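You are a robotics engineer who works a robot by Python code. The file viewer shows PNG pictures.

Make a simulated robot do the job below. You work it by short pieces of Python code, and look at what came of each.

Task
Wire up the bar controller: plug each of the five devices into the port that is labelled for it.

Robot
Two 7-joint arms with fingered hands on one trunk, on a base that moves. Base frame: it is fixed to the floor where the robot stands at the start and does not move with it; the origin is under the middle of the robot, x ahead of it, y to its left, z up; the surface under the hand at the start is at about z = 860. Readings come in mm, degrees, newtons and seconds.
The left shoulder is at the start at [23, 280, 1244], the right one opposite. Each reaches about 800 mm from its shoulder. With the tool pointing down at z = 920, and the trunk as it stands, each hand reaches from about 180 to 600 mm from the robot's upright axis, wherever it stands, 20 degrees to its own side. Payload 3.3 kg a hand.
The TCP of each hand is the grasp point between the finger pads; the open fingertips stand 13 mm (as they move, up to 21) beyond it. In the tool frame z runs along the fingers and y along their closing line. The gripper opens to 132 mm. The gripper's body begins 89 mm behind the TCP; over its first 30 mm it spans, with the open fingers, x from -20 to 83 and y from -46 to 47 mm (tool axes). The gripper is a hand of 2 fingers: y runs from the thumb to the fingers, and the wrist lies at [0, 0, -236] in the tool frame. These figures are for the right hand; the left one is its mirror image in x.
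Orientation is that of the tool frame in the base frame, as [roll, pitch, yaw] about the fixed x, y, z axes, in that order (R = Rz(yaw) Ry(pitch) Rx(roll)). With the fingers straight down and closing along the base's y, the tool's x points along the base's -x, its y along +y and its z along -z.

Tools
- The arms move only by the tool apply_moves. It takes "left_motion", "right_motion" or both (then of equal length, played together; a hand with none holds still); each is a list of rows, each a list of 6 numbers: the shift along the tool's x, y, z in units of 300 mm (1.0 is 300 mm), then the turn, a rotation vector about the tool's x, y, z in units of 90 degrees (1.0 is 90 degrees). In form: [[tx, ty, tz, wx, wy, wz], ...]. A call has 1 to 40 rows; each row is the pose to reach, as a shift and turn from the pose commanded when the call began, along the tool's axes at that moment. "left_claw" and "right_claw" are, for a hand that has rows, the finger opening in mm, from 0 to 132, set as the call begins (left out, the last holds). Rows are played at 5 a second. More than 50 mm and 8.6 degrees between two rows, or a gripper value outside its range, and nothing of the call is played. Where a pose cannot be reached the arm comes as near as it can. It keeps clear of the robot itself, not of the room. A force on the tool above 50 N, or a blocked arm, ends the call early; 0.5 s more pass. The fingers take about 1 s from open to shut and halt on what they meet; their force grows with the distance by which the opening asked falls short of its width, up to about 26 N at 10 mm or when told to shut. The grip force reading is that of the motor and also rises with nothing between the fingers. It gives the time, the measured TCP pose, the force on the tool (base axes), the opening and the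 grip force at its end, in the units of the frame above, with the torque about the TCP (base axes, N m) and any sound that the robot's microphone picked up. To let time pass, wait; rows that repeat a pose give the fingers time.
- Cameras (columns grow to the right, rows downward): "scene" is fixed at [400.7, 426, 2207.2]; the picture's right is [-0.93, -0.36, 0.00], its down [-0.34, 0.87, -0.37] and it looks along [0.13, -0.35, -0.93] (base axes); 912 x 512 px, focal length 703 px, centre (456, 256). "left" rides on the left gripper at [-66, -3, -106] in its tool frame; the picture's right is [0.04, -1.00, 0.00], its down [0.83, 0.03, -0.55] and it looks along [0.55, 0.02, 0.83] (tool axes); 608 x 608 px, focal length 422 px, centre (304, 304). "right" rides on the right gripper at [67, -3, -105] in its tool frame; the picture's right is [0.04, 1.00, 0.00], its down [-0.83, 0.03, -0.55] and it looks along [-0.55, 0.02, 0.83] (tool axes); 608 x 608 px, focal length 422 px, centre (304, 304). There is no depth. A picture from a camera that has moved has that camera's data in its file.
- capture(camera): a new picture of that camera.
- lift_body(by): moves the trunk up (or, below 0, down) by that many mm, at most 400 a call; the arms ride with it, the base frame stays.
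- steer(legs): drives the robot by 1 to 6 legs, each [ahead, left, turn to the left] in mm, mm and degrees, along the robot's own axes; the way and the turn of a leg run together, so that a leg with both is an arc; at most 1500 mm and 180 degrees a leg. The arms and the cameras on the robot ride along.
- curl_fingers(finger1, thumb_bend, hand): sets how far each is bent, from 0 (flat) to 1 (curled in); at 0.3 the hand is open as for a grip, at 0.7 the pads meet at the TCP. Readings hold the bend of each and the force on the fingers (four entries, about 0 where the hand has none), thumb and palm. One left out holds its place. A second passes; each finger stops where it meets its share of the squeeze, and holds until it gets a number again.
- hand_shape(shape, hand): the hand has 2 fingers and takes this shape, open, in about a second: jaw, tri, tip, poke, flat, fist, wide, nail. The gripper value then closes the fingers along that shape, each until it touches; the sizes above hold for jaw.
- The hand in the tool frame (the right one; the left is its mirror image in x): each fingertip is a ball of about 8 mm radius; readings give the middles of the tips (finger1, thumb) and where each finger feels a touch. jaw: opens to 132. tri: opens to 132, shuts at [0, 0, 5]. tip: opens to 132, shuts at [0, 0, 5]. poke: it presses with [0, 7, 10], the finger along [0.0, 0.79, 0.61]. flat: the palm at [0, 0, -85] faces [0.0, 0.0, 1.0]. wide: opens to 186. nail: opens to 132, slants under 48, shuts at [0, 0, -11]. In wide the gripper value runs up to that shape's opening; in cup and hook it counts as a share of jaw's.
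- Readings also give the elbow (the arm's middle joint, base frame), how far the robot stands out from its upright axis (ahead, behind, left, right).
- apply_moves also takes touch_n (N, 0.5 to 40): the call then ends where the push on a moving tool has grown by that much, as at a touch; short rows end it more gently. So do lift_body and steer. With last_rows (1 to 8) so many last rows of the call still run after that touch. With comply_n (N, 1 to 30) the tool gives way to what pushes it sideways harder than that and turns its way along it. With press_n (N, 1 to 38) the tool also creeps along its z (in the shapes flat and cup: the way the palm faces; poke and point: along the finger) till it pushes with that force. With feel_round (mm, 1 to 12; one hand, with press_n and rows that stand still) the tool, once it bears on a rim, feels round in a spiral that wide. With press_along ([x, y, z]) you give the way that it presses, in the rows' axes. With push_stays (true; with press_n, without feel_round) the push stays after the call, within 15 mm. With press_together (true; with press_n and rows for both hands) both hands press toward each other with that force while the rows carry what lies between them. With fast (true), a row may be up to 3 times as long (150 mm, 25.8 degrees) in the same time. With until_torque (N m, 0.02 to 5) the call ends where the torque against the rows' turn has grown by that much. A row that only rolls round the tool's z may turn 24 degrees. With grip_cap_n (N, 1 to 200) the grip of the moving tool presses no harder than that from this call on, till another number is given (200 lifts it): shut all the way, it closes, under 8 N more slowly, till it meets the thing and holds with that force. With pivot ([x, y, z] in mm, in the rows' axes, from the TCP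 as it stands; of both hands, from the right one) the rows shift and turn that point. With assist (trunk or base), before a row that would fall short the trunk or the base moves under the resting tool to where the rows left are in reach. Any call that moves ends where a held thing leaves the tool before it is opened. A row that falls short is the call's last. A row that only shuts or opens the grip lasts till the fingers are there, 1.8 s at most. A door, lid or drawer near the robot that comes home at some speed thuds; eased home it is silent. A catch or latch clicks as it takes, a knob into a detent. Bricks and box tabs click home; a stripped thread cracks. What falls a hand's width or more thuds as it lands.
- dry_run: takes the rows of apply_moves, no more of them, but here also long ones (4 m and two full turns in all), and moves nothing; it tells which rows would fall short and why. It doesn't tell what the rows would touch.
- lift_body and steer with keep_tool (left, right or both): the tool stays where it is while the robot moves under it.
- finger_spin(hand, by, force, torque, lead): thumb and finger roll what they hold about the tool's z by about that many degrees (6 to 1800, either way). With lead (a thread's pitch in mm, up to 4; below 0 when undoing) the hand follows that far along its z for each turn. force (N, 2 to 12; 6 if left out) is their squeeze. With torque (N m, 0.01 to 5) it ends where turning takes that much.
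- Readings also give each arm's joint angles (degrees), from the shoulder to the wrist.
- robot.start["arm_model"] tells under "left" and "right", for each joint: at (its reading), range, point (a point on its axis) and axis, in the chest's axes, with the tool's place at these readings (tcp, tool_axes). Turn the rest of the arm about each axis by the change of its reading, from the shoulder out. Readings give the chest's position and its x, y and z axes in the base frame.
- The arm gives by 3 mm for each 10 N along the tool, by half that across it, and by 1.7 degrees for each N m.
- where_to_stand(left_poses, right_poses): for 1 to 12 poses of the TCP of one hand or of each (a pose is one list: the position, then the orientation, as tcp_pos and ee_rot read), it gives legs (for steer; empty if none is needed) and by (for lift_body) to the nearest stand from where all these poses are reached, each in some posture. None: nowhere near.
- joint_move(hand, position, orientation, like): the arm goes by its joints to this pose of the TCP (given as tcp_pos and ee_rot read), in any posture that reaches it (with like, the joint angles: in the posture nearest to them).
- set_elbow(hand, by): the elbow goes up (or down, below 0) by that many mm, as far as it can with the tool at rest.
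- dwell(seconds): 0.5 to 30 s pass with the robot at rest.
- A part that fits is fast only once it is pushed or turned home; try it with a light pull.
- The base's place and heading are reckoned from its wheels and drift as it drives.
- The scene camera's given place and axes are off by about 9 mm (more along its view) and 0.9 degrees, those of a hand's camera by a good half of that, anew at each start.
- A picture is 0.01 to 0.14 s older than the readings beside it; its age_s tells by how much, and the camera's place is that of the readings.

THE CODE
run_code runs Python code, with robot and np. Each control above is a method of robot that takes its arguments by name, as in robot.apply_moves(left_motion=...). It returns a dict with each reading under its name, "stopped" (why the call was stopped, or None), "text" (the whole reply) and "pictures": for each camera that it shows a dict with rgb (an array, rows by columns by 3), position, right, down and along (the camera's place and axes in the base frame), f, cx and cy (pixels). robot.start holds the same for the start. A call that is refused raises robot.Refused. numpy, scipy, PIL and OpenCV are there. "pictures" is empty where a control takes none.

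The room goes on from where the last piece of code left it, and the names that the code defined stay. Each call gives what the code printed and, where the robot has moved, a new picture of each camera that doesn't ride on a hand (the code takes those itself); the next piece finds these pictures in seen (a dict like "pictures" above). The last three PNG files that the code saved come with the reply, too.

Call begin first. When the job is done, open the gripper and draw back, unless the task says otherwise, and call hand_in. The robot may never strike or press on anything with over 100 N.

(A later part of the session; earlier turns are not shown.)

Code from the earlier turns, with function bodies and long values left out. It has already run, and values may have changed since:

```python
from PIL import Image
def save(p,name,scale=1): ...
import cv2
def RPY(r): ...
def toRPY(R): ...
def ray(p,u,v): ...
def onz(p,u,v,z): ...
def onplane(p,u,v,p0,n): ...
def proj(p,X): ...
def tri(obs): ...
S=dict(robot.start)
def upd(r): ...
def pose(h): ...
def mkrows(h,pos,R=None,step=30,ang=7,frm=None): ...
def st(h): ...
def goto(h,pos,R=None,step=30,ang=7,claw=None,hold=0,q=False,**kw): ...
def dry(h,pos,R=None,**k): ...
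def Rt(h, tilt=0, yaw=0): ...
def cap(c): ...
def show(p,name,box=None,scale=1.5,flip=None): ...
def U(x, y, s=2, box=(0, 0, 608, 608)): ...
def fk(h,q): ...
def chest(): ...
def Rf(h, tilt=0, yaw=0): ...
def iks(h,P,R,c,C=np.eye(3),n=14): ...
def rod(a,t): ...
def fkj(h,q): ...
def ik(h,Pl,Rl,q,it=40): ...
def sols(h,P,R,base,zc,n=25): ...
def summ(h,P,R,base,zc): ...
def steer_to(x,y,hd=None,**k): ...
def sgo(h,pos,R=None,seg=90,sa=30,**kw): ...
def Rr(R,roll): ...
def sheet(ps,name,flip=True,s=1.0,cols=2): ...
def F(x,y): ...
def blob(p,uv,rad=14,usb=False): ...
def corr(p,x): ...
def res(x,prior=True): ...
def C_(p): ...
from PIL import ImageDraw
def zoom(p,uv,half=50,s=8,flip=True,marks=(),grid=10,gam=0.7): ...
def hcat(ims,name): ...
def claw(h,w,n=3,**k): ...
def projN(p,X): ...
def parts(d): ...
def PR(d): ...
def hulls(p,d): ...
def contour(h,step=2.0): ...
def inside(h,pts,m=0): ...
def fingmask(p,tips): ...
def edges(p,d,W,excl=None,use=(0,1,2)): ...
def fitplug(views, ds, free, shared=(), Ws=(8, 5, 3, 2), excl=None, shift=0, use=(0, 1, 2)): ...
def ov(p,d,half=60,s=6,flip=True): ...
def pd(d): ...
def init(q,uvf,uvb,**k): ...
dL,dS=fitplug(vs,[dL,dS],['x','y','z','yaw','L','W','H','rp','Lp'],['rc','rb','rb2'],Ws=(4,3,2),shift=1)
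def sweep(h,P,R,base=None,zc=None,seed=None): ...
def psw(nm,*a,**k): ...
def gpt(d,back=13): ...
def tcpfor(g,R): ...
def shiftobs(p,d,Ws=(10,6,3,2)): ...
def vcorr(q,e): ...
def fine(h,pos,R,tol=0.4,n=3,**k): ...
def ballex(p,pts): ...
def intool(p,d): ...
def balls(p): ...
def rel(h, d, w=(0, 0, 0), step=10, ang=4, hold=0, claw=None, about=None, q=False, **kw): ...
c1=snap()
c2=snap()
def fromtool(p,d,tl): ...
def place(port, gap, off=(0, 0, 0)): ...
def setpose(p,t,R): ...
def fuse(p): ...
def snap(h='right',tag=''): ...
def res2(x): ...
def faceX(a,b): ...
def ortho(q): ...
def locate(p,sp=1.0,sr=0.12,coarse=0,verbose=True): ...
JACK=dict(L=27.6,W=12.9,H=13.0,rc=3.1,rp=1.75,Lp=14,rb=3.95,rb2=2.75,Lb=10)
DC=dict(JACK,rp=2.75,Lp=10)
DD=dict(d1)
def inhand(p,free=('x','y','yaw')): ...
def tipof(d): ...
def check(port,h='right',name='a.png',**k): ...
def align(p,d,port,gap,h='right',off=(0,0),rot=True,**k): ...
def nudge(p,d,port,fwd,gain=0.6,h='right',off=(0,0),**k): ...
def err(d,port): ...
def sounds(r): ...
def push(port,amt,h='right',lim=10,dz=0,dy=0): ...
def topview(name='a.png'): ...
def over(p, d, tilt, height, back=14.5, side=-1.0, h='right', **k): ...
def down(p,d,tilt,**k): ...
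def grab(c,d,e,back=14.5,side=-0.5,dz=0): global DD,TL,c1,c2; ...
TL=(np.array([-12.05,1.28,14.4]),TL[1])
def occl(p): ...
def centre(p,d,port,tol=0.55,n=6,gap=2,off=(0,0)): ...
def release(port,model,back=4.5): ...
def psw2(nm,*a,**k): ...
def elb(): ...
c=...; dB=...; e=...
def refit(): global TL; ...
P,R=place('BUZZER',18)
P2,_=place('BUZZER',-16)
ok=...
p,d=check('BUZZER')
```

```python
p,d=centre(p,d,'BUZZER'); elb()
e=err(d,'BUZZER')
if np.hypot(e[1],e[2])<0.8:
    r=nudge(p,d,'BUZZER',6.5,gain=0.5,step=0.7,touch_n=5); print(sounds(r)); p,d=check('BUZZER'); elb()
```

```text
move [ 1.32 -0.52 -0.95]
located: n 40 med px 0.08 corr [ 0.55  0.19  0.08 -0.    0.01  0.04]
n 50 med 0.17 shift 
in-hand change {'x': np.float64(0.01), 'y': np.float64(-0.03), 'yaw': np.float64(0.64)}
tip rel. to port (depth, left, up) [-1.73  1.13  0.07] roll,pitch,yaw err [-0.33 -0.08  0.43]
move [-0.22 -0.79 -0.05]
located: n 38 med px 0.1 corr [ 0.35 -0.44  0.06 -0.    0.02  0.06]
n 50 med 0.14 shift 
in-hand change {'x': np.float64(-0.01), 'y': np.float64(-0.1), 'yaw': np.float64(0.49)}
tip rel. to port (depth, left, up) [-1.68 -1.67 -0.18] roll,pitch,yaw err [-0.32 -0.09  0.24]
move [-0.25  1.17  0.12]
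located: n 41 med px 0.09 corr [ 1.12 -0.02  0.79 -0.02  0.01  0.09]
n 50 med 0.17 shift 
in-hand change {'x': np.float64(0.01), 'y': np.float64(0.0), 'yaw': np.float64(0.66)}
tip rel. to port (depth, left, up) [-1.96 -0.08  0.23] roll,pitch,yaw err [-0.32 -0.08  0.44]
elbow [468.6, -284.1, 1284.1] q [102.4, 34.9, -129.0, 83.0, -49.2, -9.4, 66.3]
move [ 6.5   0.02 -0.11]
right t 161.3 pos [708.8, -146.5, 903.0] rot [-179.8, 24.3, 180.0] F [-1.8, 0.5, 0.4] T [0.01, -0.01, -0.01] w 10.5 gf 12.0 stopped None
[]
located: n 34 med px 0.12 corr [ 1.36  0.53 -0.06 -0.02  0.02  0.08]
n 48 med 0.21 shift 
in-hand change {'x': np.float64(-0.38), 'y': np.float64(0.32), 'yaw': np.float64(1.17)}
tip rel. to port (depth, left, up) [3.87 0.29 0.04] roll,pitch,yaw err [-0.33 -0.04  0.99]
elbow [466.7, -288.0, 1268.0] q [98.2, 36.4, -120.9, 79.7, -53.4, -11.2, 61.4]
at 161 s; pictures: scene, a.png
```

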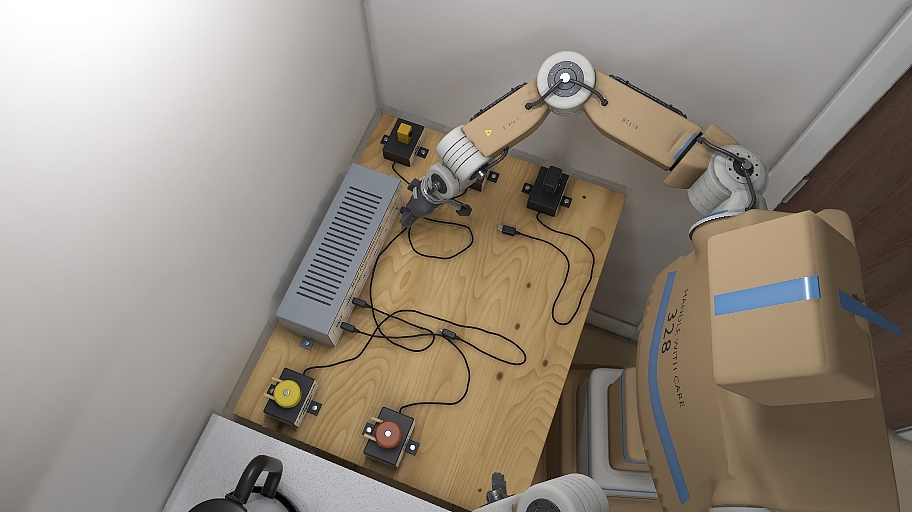

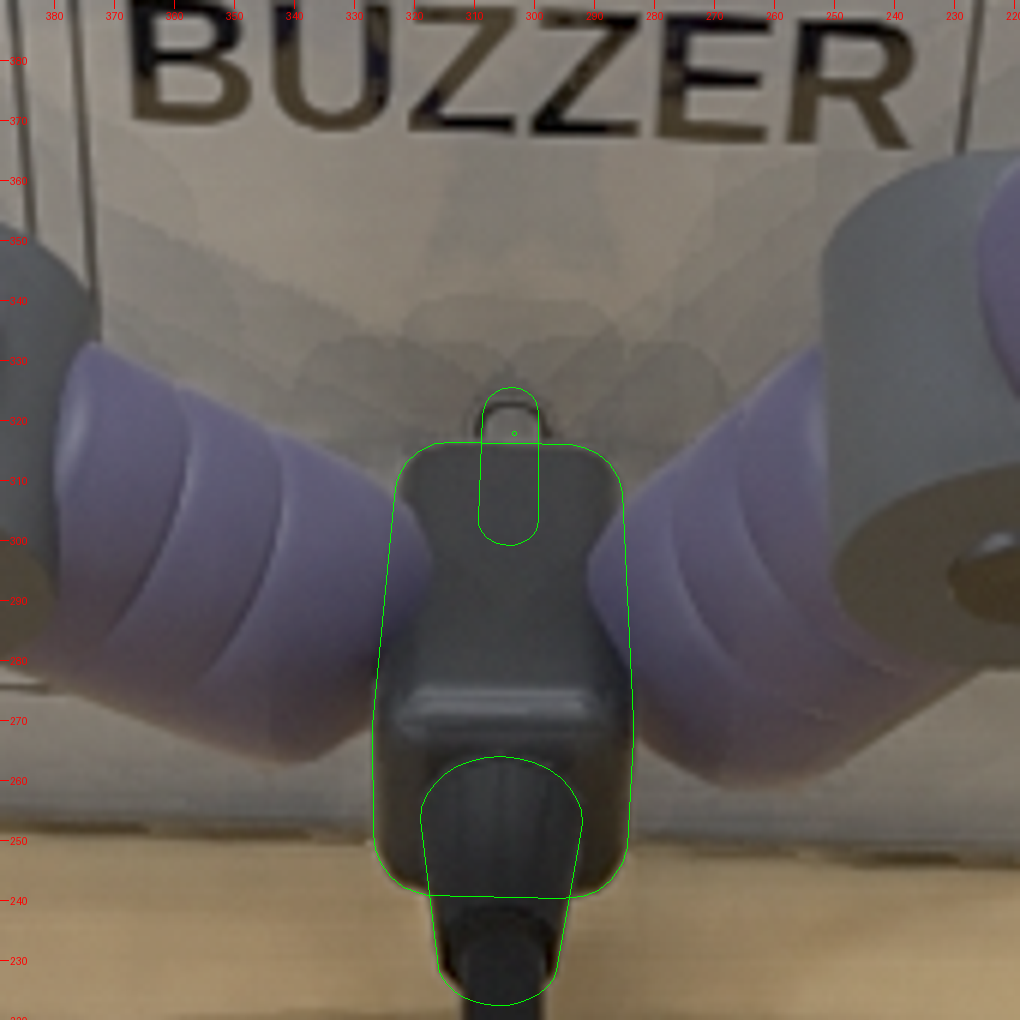

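```python
def home(port,depth,maxF=20):
    global p,d
    for i in range(6):
        e=err(d,port); rem=depth-e[0]
        amt=float(np.clip(rem+1.0,1.5,5.5))
        p,d=push(port,amt,lim=10,dz=float(np.clip(-e[2]*0.8,-1,1)),dy=float(np.clip(S['right_wrist_force'][1]*0.15,-.5,.5))); elb()
        if 'heard' in S and S.pop('heard'): print('HEARD'); break
        if S['stopped'] or abs(S['right_wrist_force'][0])>maxF or S['right_elbow'][1]<-296 or err(d,port)[0]>depth+0.5: break
S.pop('heard',None)
home('BUZZER',14)
```

```text
right t 163.6 pos [715.0, -145.5, 901.7] rot [-179.8, 24.2, 180.0] F [-4.1, 0.3, -1.1] T [0.02, 0.01, 0.01] w 10.7 gf 25.2 stopped None
[22.8, 0.1, 0.1, 0.0, 22.9, 0.0] [] ['left_mean force', 'right_mean force', 'right_touch', "right joints allow a turn about the tool's z of"]
located: n 36 med px 0.12 corr [ 0.18 -0.1   0.37 -0.03 -0.01  0.04]
n 47 med 0.24 shift 
in-hand change {'x': np.float64(-0.08), 'y': np.float64(0.34), 'yaw': np.float64(0.67)}
tip rel. to port (depth, left, up) [ 8.52  0.29 -0.94] roll,pitch,yaw err [-0.35  0.01  0.52]
elbow [465.3, -286.3, 1265.1] q [97.8, 35.8, -120.8, 77.8, -53.1, -10.4, 60.5]
right t 166.0 pos [717.4, -146.5, 903.4] rot [-179.6, 24.1, -179.9] F [-11.1, -1.6, 0.9] T [0.0, 0.09, 0.03] w 10.6 gf 26.3 stopped None
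[23.2, 0.0, 0.0, 0.1, 23.9, 0.1] [] ['left_mean force', 'right_mean force', 'right_touch', "right joints allow a turn about the tool's z of"]
located: n 37 med px 0.13 corr [ 0.04  0.72 -0.36  0.07  0.02  0.04]
n 46 med 0.07 shift 
in-hand change {'x': np.float64(-0.53), 'y': np.float64(0.24), 'yaw': np.float64(0.25)}
tip rel. to port (depth, left, up) [11.02  0.23 -0.58] roll,pitch,yaw err [-0.45  0.25  0.09]
elbow [469.9, -283.2, 1265.4] q [97.5, 35.0, -120.8, 75.7, -53.0, -9.2, 59.5]
right t 168.0 pos [721.7, -146.1, 902.8] rot [-179.7, 23.9, -179.7] F [-9.3, -0.1, -1.5] T [-0.02, 0.05, 0.0] w 10.6 gf 25.9 stopped None
[23.4, 0.0, 0.0, 0.0, 23.1, 0.0] ['heard: snap'] ['left_mean force', 'right_mean force', 'right_touch', "right joints allow a turn about the tool's z of", 'heard']
located: n 31 med px 0.11 corr [ 0.41  0.24  0.31 -0.    0.05 -0.  ]
n 45 med 0.25 shift 
in-hand change {'x': np.float64(-0.8), 'y': np.float64(0.28), 'yaw': np.float64(0.33)}
tip rel. to port (depth, left, up) [14.69  0.21  0.27] roll,pitch,yaw err [-0.44  0.38  0.25]
elbow [469.9, -277.0, 1264.1] q [97.5, 34.6, -120.8, 74.5, -53.0, -8.4, 58.8]
HEARD
at 168 s; pictures: scene, a.png
```

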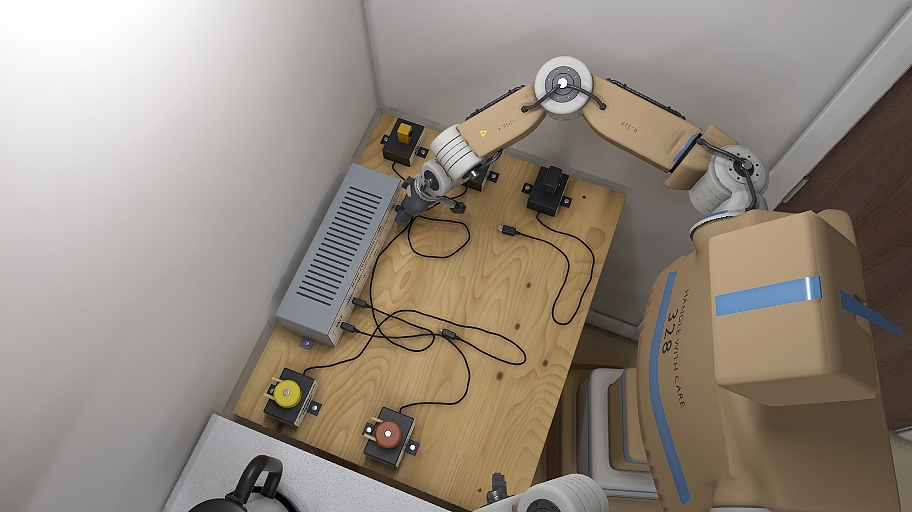

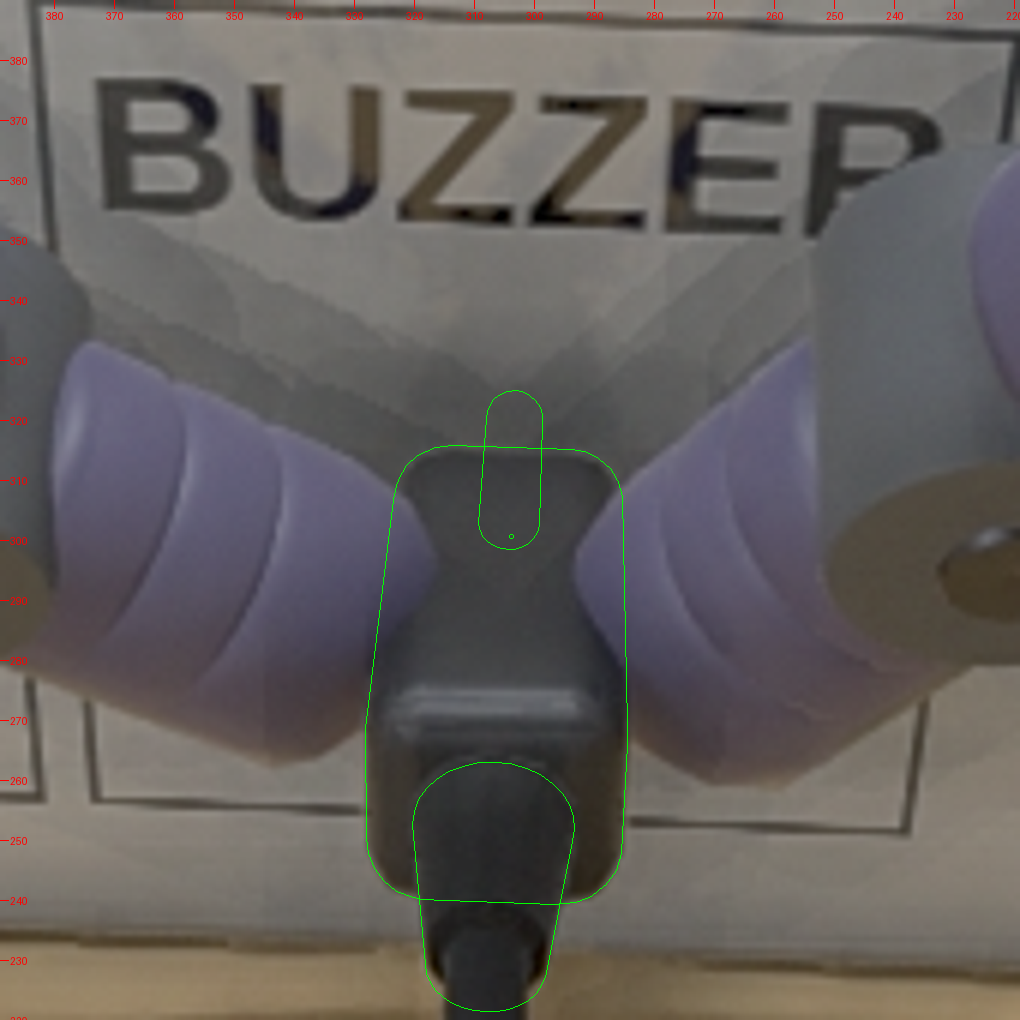

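```python
release('BUZZER',JACK,back=3); elb()
goto('right',[690,-90,965],Rt('right',24,0)); elb()
R=Rt('right',24,dL['yaw'])
sgo('right',tcpfor([520,60,925],R),R,seg=80)
a=locate(snap()); show(a,'c.png',flip=True)
```

```text
right t 169.1 pos [721.2, -146.1, 902.4] rot [-179.6, 24.2, -179.9] F [-3.4, 0.3, -0.5] T [-0.04, 0.03, 0.02] w 10.6 gf 26.2 stopped None
claw 23 23.0 [[0.5, 19.4, 5.7], [-0.3, -18.7, 4.2]] [0.63, 0.62] gf 0.0 [0.1, 0.0, 0.0, 0.1, 0.1, 0.0] None
right t 172.1 pos [709.3, -147.1, 932.0] rot [-179.8, 24.3, 179.9] F [0.4, -0.5, 0.1] T [0.05, -0.01, 0.02] w 23.0 gf 0.1 stopped None
located: n 39 med px 0.1 corr [ 1.04  0.01  1.21 -0.02 -0.01 -0.07]
n 93 med 0.25 shift 
gap -0.128500594628008 0.001231458580321032
elbow [464.2, -297.2, 1281.6] q [101.8, 37.7, -118.9, 81.8, -57.8, -10.0, 61.7]
right t 173.2 pos [690.0, -89.3, 966.8] rot [179.7, 24.1, 179.7] F [-0.1, 1.4, 0.5] T [-0.03, 0.04, -0.01] w 23.0 gf 0.0 stopped None
elbow [470.9, -262.9, 1305.2] q [105.9, 30.5, -116.9, 84.8, -64.0, -8.3, 71.6]
right [516.6, 61.0, 931.3] [-179.9, 24.1, 176.1] elbow [444.7, -97.7, 1312.0] q [106.0, -2.7, -118.6, 100.5, -72.0, -10.5, 123.5]
located: n 183 med px 0.06 corr [ 0.51  0.12  0.05 -0.   -0.01 -0.03]
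at 177 s; pictures: scene, a.png, b.png, c.png
```

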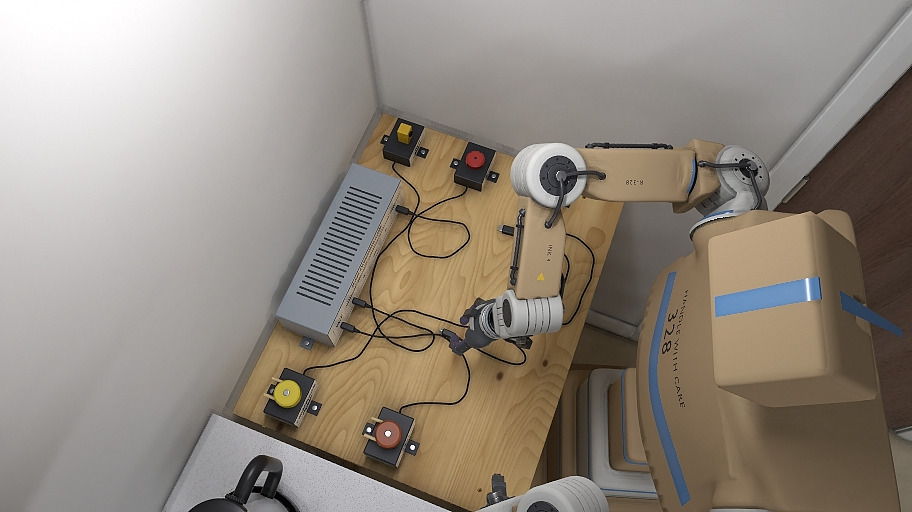

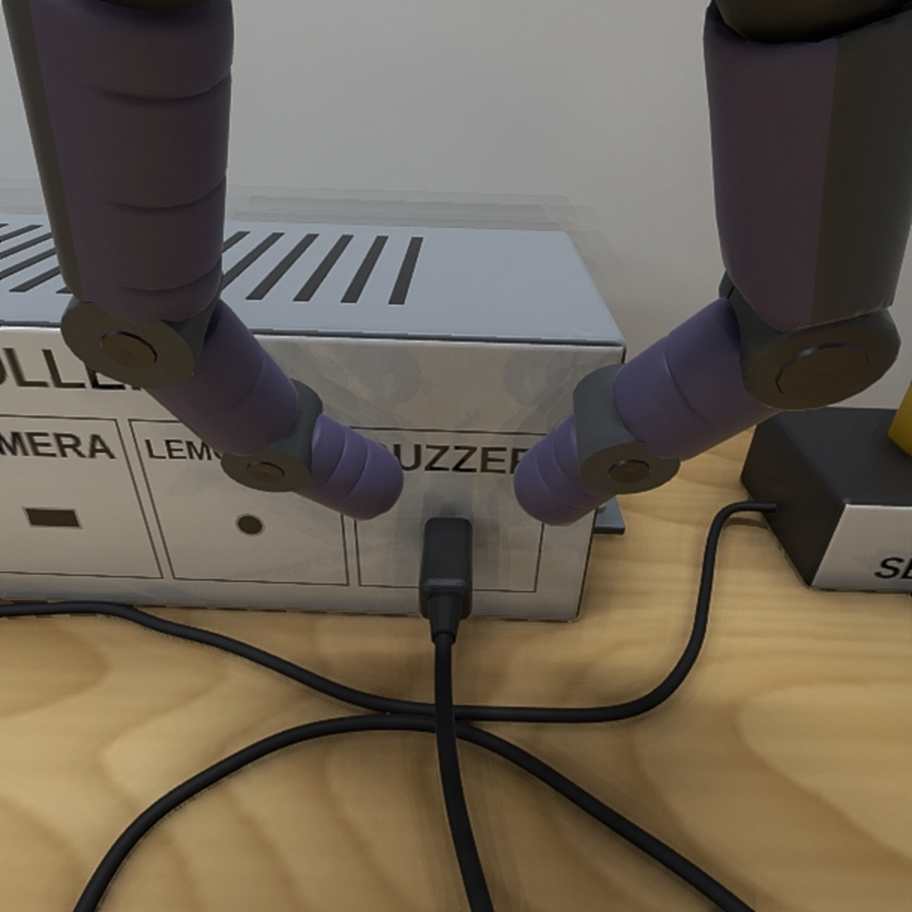

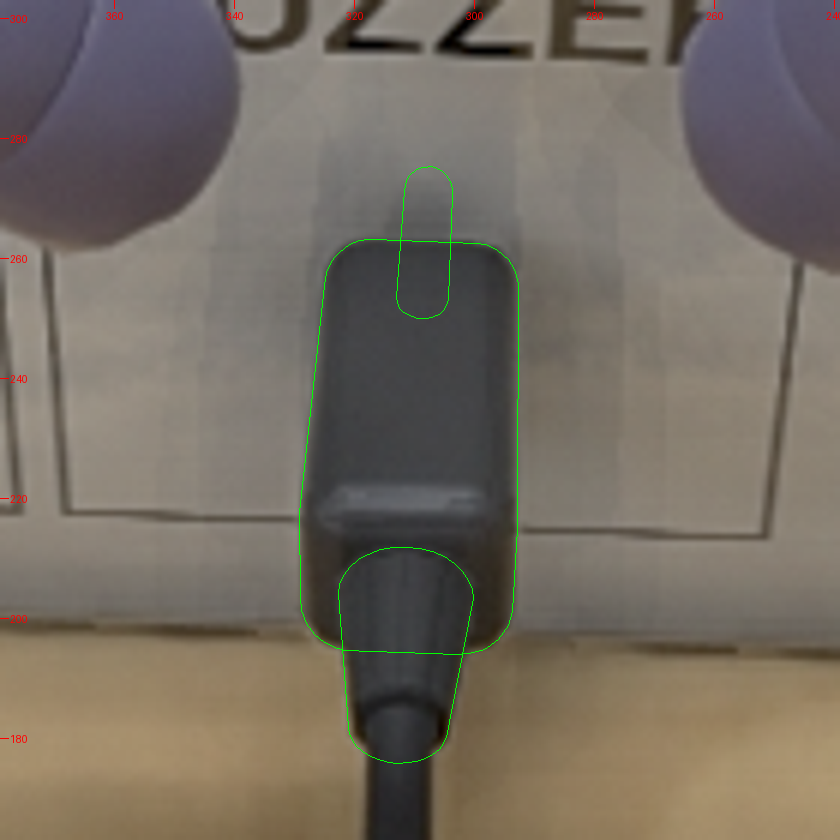

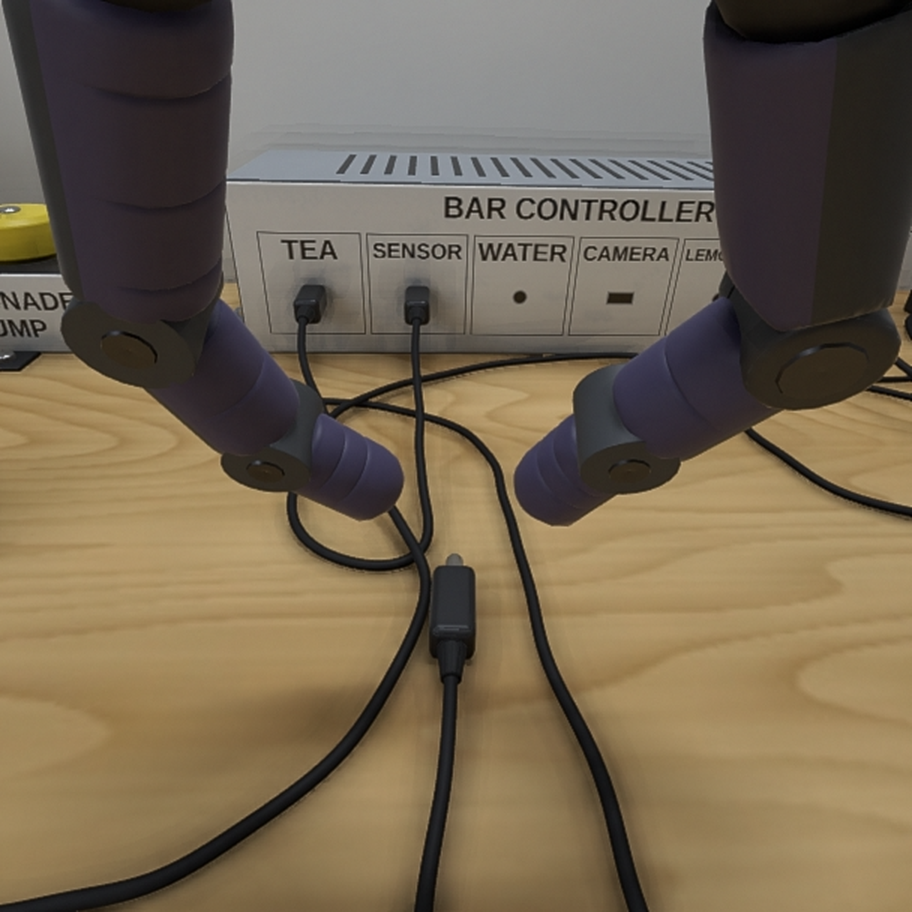

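```python
dL=dict(dL,**DC); dL['z']=866.4
def exL(p,pts):
    o,R=PR(dL); c=proj(p,gpt(dL)); return ballex(p,pts)|((pts[:,0]>c[0]+8)&(pts[:,1]>c[1]-15))
dL,=fitplug([C_(a)],[dL],['x','y','yaw'],Ws=(6,4,2),use=(0,2),excl=exL); pd(dL)
def tablemap(q,xr,yr,z=862,s=6,name='a.png'):
    xs=np.arange(xr[1],xr[0],-1/s); ys=np.arange(yr[1],yr[0],-1/s); Y,X=np.meshgrid(ys,xs)
    uv=(projN(q,np.c_[X.ravel(),Y.ravel(),np.full(X.size,z)])-.5).reshape(X.shape+(2,)).astype(np.float32)
    im=Image.fromarray(cv2.remap(q['rgb'],uv[...,0],uv[...,1],cv2.INTER_CUBIC)); d=ImageDraw.Draw(im)
    for x in range(int(xr[0]),int(xr[1]),10):
        for y in range(int(yr[0]),int(yr[1]),10):
            u,v=(yr[1]-y)*s,(xr[1]-x)*s; d.ellipse([u-1,v-1,u+1,v+1],fill=(255,0,0))
        d.text((2,(xr[1]-x)*s-5),str(x),fill=(0,0,255))
    for y in range(int(yr[0]),int(yr[1]),10): d.text(((yr[1]-y)*s-6,2),str(y),fill=(0,0,255))
    im.save(name)
tablemap(C_(a),(460,620),(0,130)); ov(C_(a),dL,70,6).save('b.png')
```

```text
n 61 med 0.02 shift 
{'L': 27.6, 'W': 12.9, 'H': 13.0, 'rc': 3.1, 'rp': 2.75, 'Lp': 9.7, 'rb': 3.95, 'rb2': 2.75, 'Lb': 10.0, 'roll': 0.0, 'pitch': 0.0, 'x': 554.55, 'y': 59.32, 'z': 866.4, 'yaw': -3.42}
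at 177 s; pictures: a.png, b.png
```

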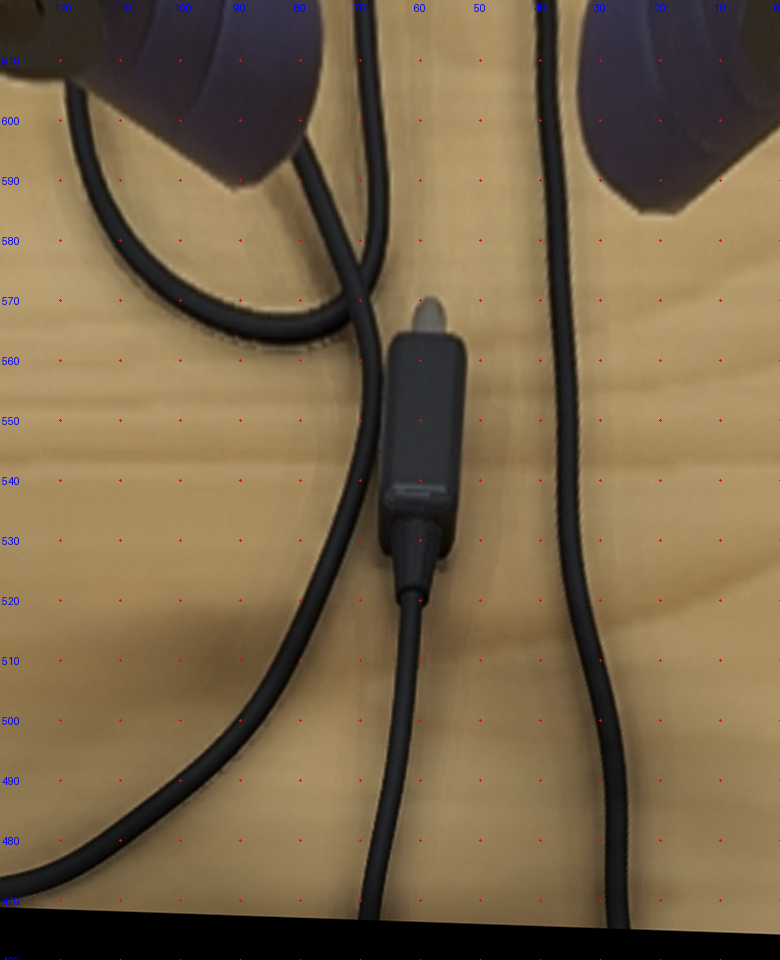

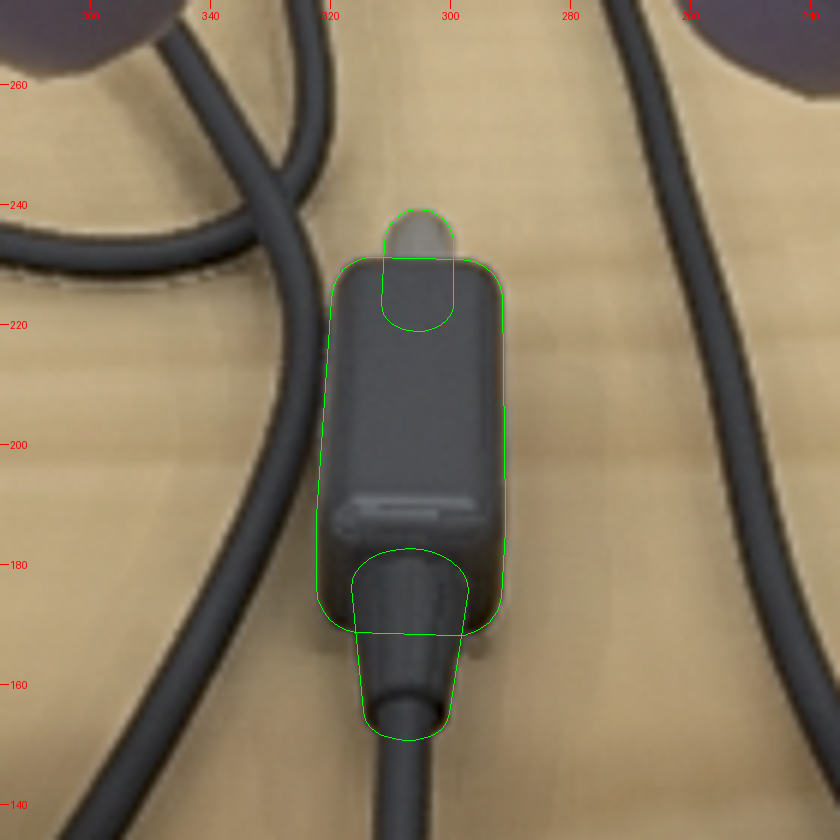

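```python
claw('right',18)
over(a,dL,24,18,back=60,side=-0.5,hold=1)
b=locate(snap())
over(b,dL,24,-1,back=60,side=-0.5,step=1.3,touch_n=3)
c=locate(snap()); e=PR(dL)[1].T@(balls(c)-PR(dL)[0]); print(e,balls(c)[2]-8,S['right_finger forces']); show(c,'a.png',(154,150,454,450),3,True)
```

```text
claw 18 17.5 [[-0.6, 16.2, 5.4], [-0.1, -17.2, 5.5]] [0.65, 0.65] gf 0.1 [0.1, 0.0, 0.0, 0.0, 0.0, 0.1] None
move [-24.85   1.75 -42.61] [0.11 0.12 0.61]
right t 179.5 pos [492.5, 60.8, 889.0] rot [-179.8, 24.1, 176.5] F [0.2, 0.2, -0.3] T [0.02, -0.02, 0.03] w 17.5 gf 0.1 stopped None
located: n 173 med px 0.05 corr [ 1.05 -0.19  0.75  0.05 -0.02 -0.05]
move [ -1.03   1.75 -19.83] [0.14 0.1  0.18]
right t 183.0 pos [492.0, 62.0, 874.8] rot [179.7, 23.8, 176.9] F [-0.2, 0.4, 0.9] T [-0.04, 0.02, -0.02] w 17.7 gf 0.0 stopped stopped in row 15 (right hand): the force on the tool changed by as much as was asked; the commanded pose now lies on the row's line, as far along as the tool got
located: n 168 med px 0.05 corr [ 0.36  0.22  0.88 -0.08 -0.03 -0.03]
[-60.07  -0.29   4.57] 862.9747577991843 [0.0, 0.1, 0.0, 0.1, 1.4, 0.0]
at 183 s; pictures: scene, a.png
```

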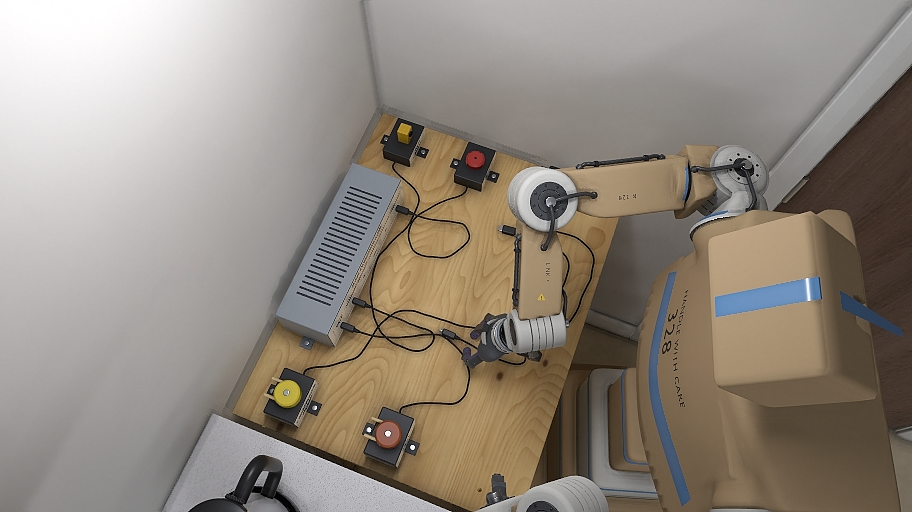

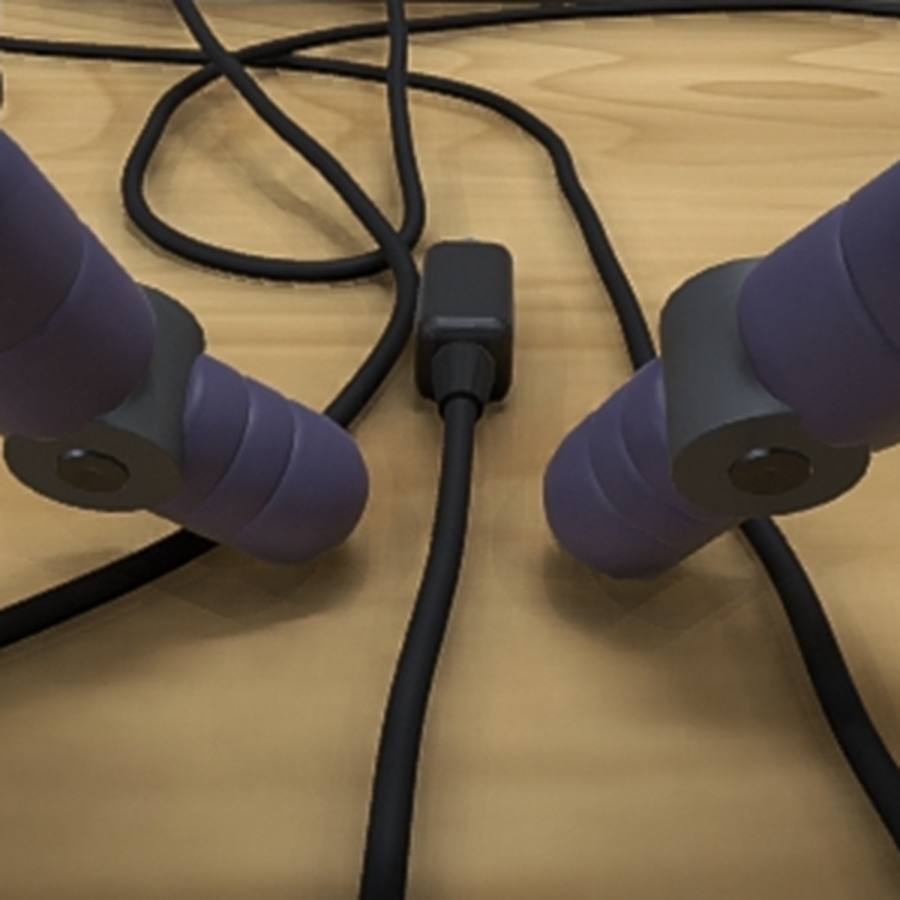

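```python
Rp=PR(dL)[1]
rel('right',Rp@[24,-0.2,0]+[0,0,0.6],step=2,touch_n=4); c_a=locate(snap()); print(PR(dL)[1].T@(balls(c_a)-PR(dL)[0]),S['right_finger forces'])
show(c_a,'a.png',(154,150,454,450),3,True)
```

```text
right t 186.0 pos [517.2, 62.2, 876.4] rot [179.6, 23.8, 176.9] F [-1.0, 0.1, 0.1] T [0.0, -0.01, 0.02] w 18.5 gf 0.1 stopped None
located: n 161 med px 0.05 corr [-0.06 -0.48 -0.16 -0.03 -0.01 -0.07]
[-36.01   0.65   5.36] [0.1, 0.0, 0.0, 0.0, 0.0, 0.0]
at 186 s; pictures: scene, a.png
```

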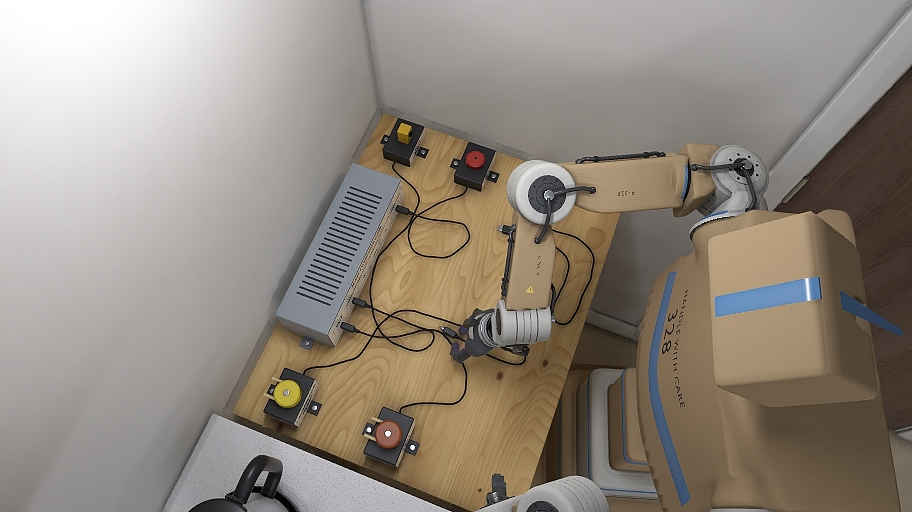

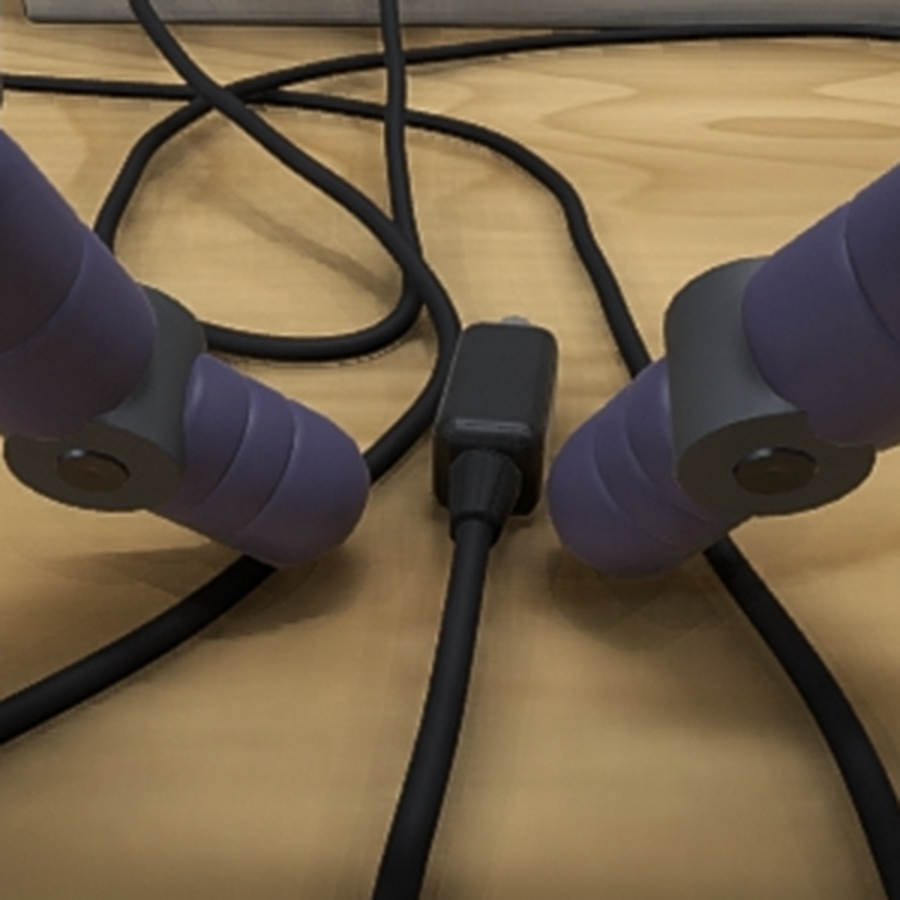

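```python
rel('right',[0,0,-0.4],q=True)
for w in (30,44,58,72): claw('right',w,n=2)
s1=snap()
rel('right',[0,0,2],q=True); claw('right',22,n=4)
s2_=snap()
hcat([zoom(s1,(304,300),200,2,grid=50),zoom(s2_,(304,300),200,2,grid=50)],'a.png')
```

```text
claw 30 30.7 [[0.2, 22.5, 5.6], [0.0, -24.1, 5.2]] [0.61, 0.61] gf 0.0 [0.0, 0.0, 0.1, 0.0, 0.1, 0.0] None
claw 44 45.8 [[0.1, 32.2, 5.0], [0.3, -30.8, 4.8]] [0.56, 0.57] gf 0.2 [0.0, 0.0, 0.0, 0.1, 0.0, 0.0] None
claw 58 58.2 [[-0.3, 37.2, 4.3], [0.5, -36.7, 4.9]] [0.52, 0.53] gf 0.1 [0.0, 0.0, 0.0, 0.1, 0.0, 0.1] None
claw 72 70.9 [[0.3, 42.7, 4.9], [0.3, -44.0, 5.3]] [0.49, 0.48] gf 0.1 [0.0, 0.0, 0.1, 0.0, 0.0, 0.0] None
claw 22 23.2 [[0.5, 18.9, 5.2], [0.5, -18.6, 3.4]] [0.63, 0.63] gf 0.1 [0.0, 0.0, 0.1, 0.0, 0.0, 0.0] None
at 193 s; pictures: scene, a.png
```

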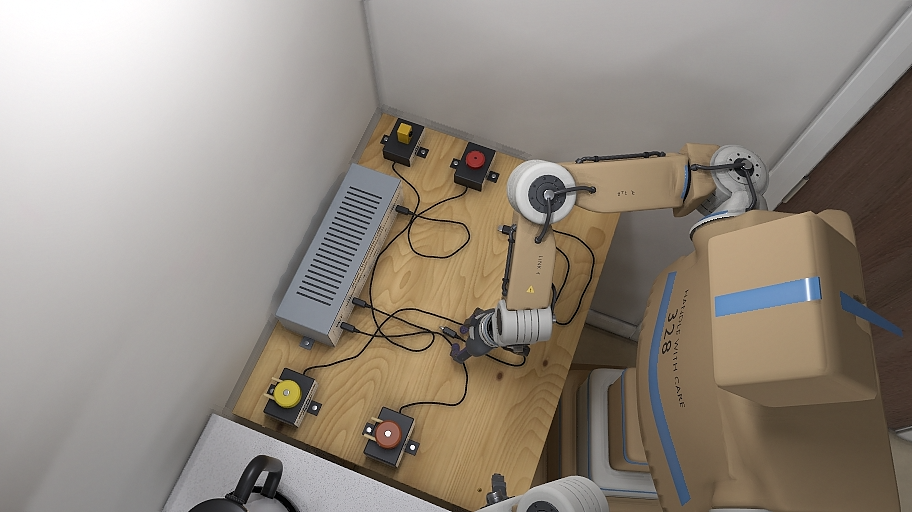

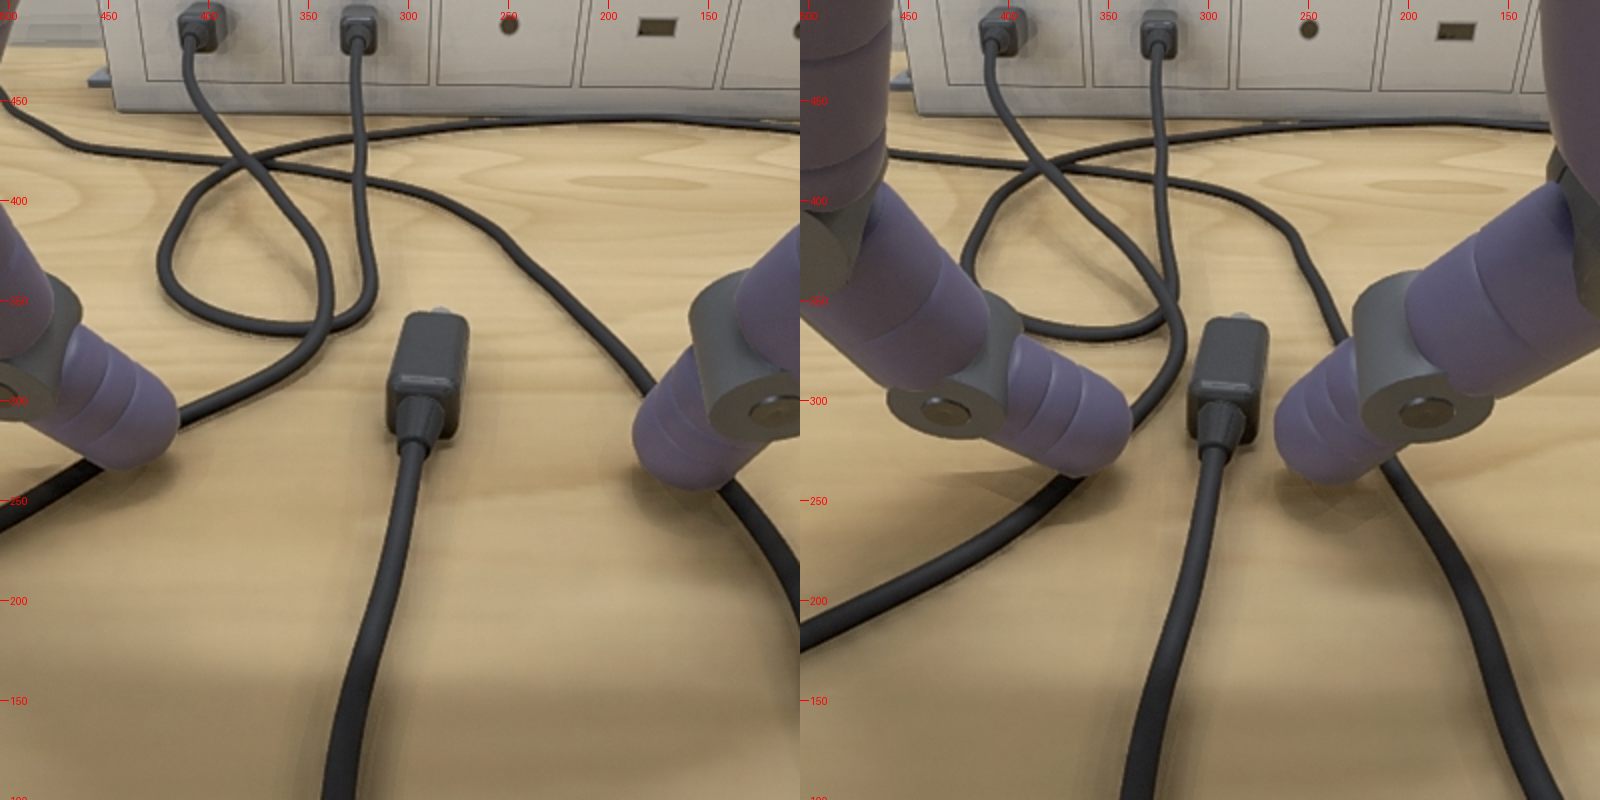

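```python
q=locate(s2_); dL['y']-=4; dL['yaw']=-7
dL,=fitplug([C_(q)],[dL],['x','y','yaw'],Ws=(10,6,3,2),use=(0,2),excl=ballex); pd(dL)
e=PR(dL)[1].T@(balls(q)-PR(dL)[0]); print(e)
rel('right',[0,0,-2.0],hold=1); print(S['right_finger forces'])
for w in (36,50,64,76): claw('right',w,n=2)
q=locate(snap())
over(q,dL,24,5.0,step=2,touch_n=4)
for w in (55,38,24): claw('right',w,n=2)
c=locate(snap()); dL,=fitplug([C_(c)],[dL],['x','y','yaw'],Ws=(8,4,2),use=(0,2),excl=ballex); pd(dL)
e=PR(dL)[1].T@(balls(c)-PR(dL)[0]); print(e)
hcat([zoom(c,(304,300),200,2,grid=50),ov(C_(c),dL,80,5)],'a.png')
```

```text
located: n 166 med px 0.05 corr [ 1.4  -0.42  0.48 -0.12 -0.04 -0.05]
n 83 med 0.5 shift 
{'L': 27.6, 'W': 12.9, 'H': 13.0, 'rc': 3.1, 'rp': 2.75, 'Lp': 9.7, 'rb': 3.95, 'rb2': 2.75, 'Lb': 10.0, 'roll': 0.0, 'pitch': 0.0, 'x': 554.16, 'y': 54.53, 'z': 866.4, 'yaw': -8.52}
[-36.99   1.81   5.87]
right t 194.1 pos [515.4, 62.2, 875.4] rot [179.6, 23.7, 176.9] F [-0.7, 1.0, 2.6] T [0.07, 0.01, 0.03] w 23.4 gf 0.1 stopped None
[0.0, 0.1, 0.0, 0.0, 0.0, 0.0]
claw 36 38.5 [[-0.6, 26.0, 3.9], [0.0, -26.0, 3.7]] [0.58, 0.59] gf 0.1 [0.0, 0.0, 0.1, 0.0, 0.1, 0.1] None
claw 50 54.7 [[-0.8, 38.7, 5.5], [-0.2, -33.1, 4.9]] [0.51, 0.55] gf 0.0 [0.1, 0.0, 0.1, 0.0, 0.0, 0.1] None
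claw 64 66.0 [[0.3, 40.5, 4.2], [0.2, -39.9, 4.3]] [0.5, 0.5] gf 0.1 [0.0, 0.0, 0.1, 0.0, 0.0, 0.0] None
claw 76 78.6 [[-0.5, 47.5, 5.3], [-0.3, -45.6, 6.0]] [0.46, 0.47] gf 0.1 [0.1, 0.1, 0.1, 0.0, 0.0, 0.0] None
located: n 176 med px 0.05 corr [ 0.29  0.15  0.14  0.04 -0.02 -0.03]
move [21.28 -4.97 -0.25] [-0.28 -0.13 -5.49]
right t 200.0 pos [520.7, 61.6, 874.8] rot [179.6, 23.8, 175.4] F [0.2, 0.0, 0.9] T [0.05, -0.06, -0.05] w 76.0 gf 0.0 stopped stopped in row 4 (right hand): the force on the tool changed by as much as was asked; the commanded pose now lies on the row's line, as far along as the tool got
claw 55 55.1 [[-0.6, 33.7, 4.9], [-0.3, -37.5, 4.6]] [0.54, 0.52] gf 0.0 [0.1, 0.1, 0.0, 0.1, 0.1, 0.0] None
claw 38 33.5 [[0.8, 17.1, 1.7], [0.6, -19.9, 2.0]] [0.66, 0.6] gf 0.0 [0.0, 0.0, 0.1, 0.0, 0.0, 0.1] None
claw 24 23.8 [[-1.1, 18.9, 5.1], [-0.5, -19.0, 4.3]] [0.63, 0.63] gf 0.0 [0.2, 0.0, 0.1, 0.0, 2.3, 0.0] stopped in row 2 (right hand): the held thing left the tool; the commanded pose is now the measured one
located: n 165 med px 0.05 corr [ 0.23  0.28  1.09  0.09 -0.03 -0.07]
n 84 med 0.25 shift 
{'L': 27.6, 'W': 12.9, 'H': 13.0, 'rc': 3.1, 'rp': 2.75, 'Lp': 9.7, 'rb': 3.95, 'rb2': 2.75, 'Lb': 10.0, 'roll': 0.0, 'pitch': 0.0, 'x': 556.6, 'y': 54.13, 'z': 866.4, 'yaw': -5.19}
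[-33.72   3.55   4.09]
at 204 s; pictures: scene, a.png
```

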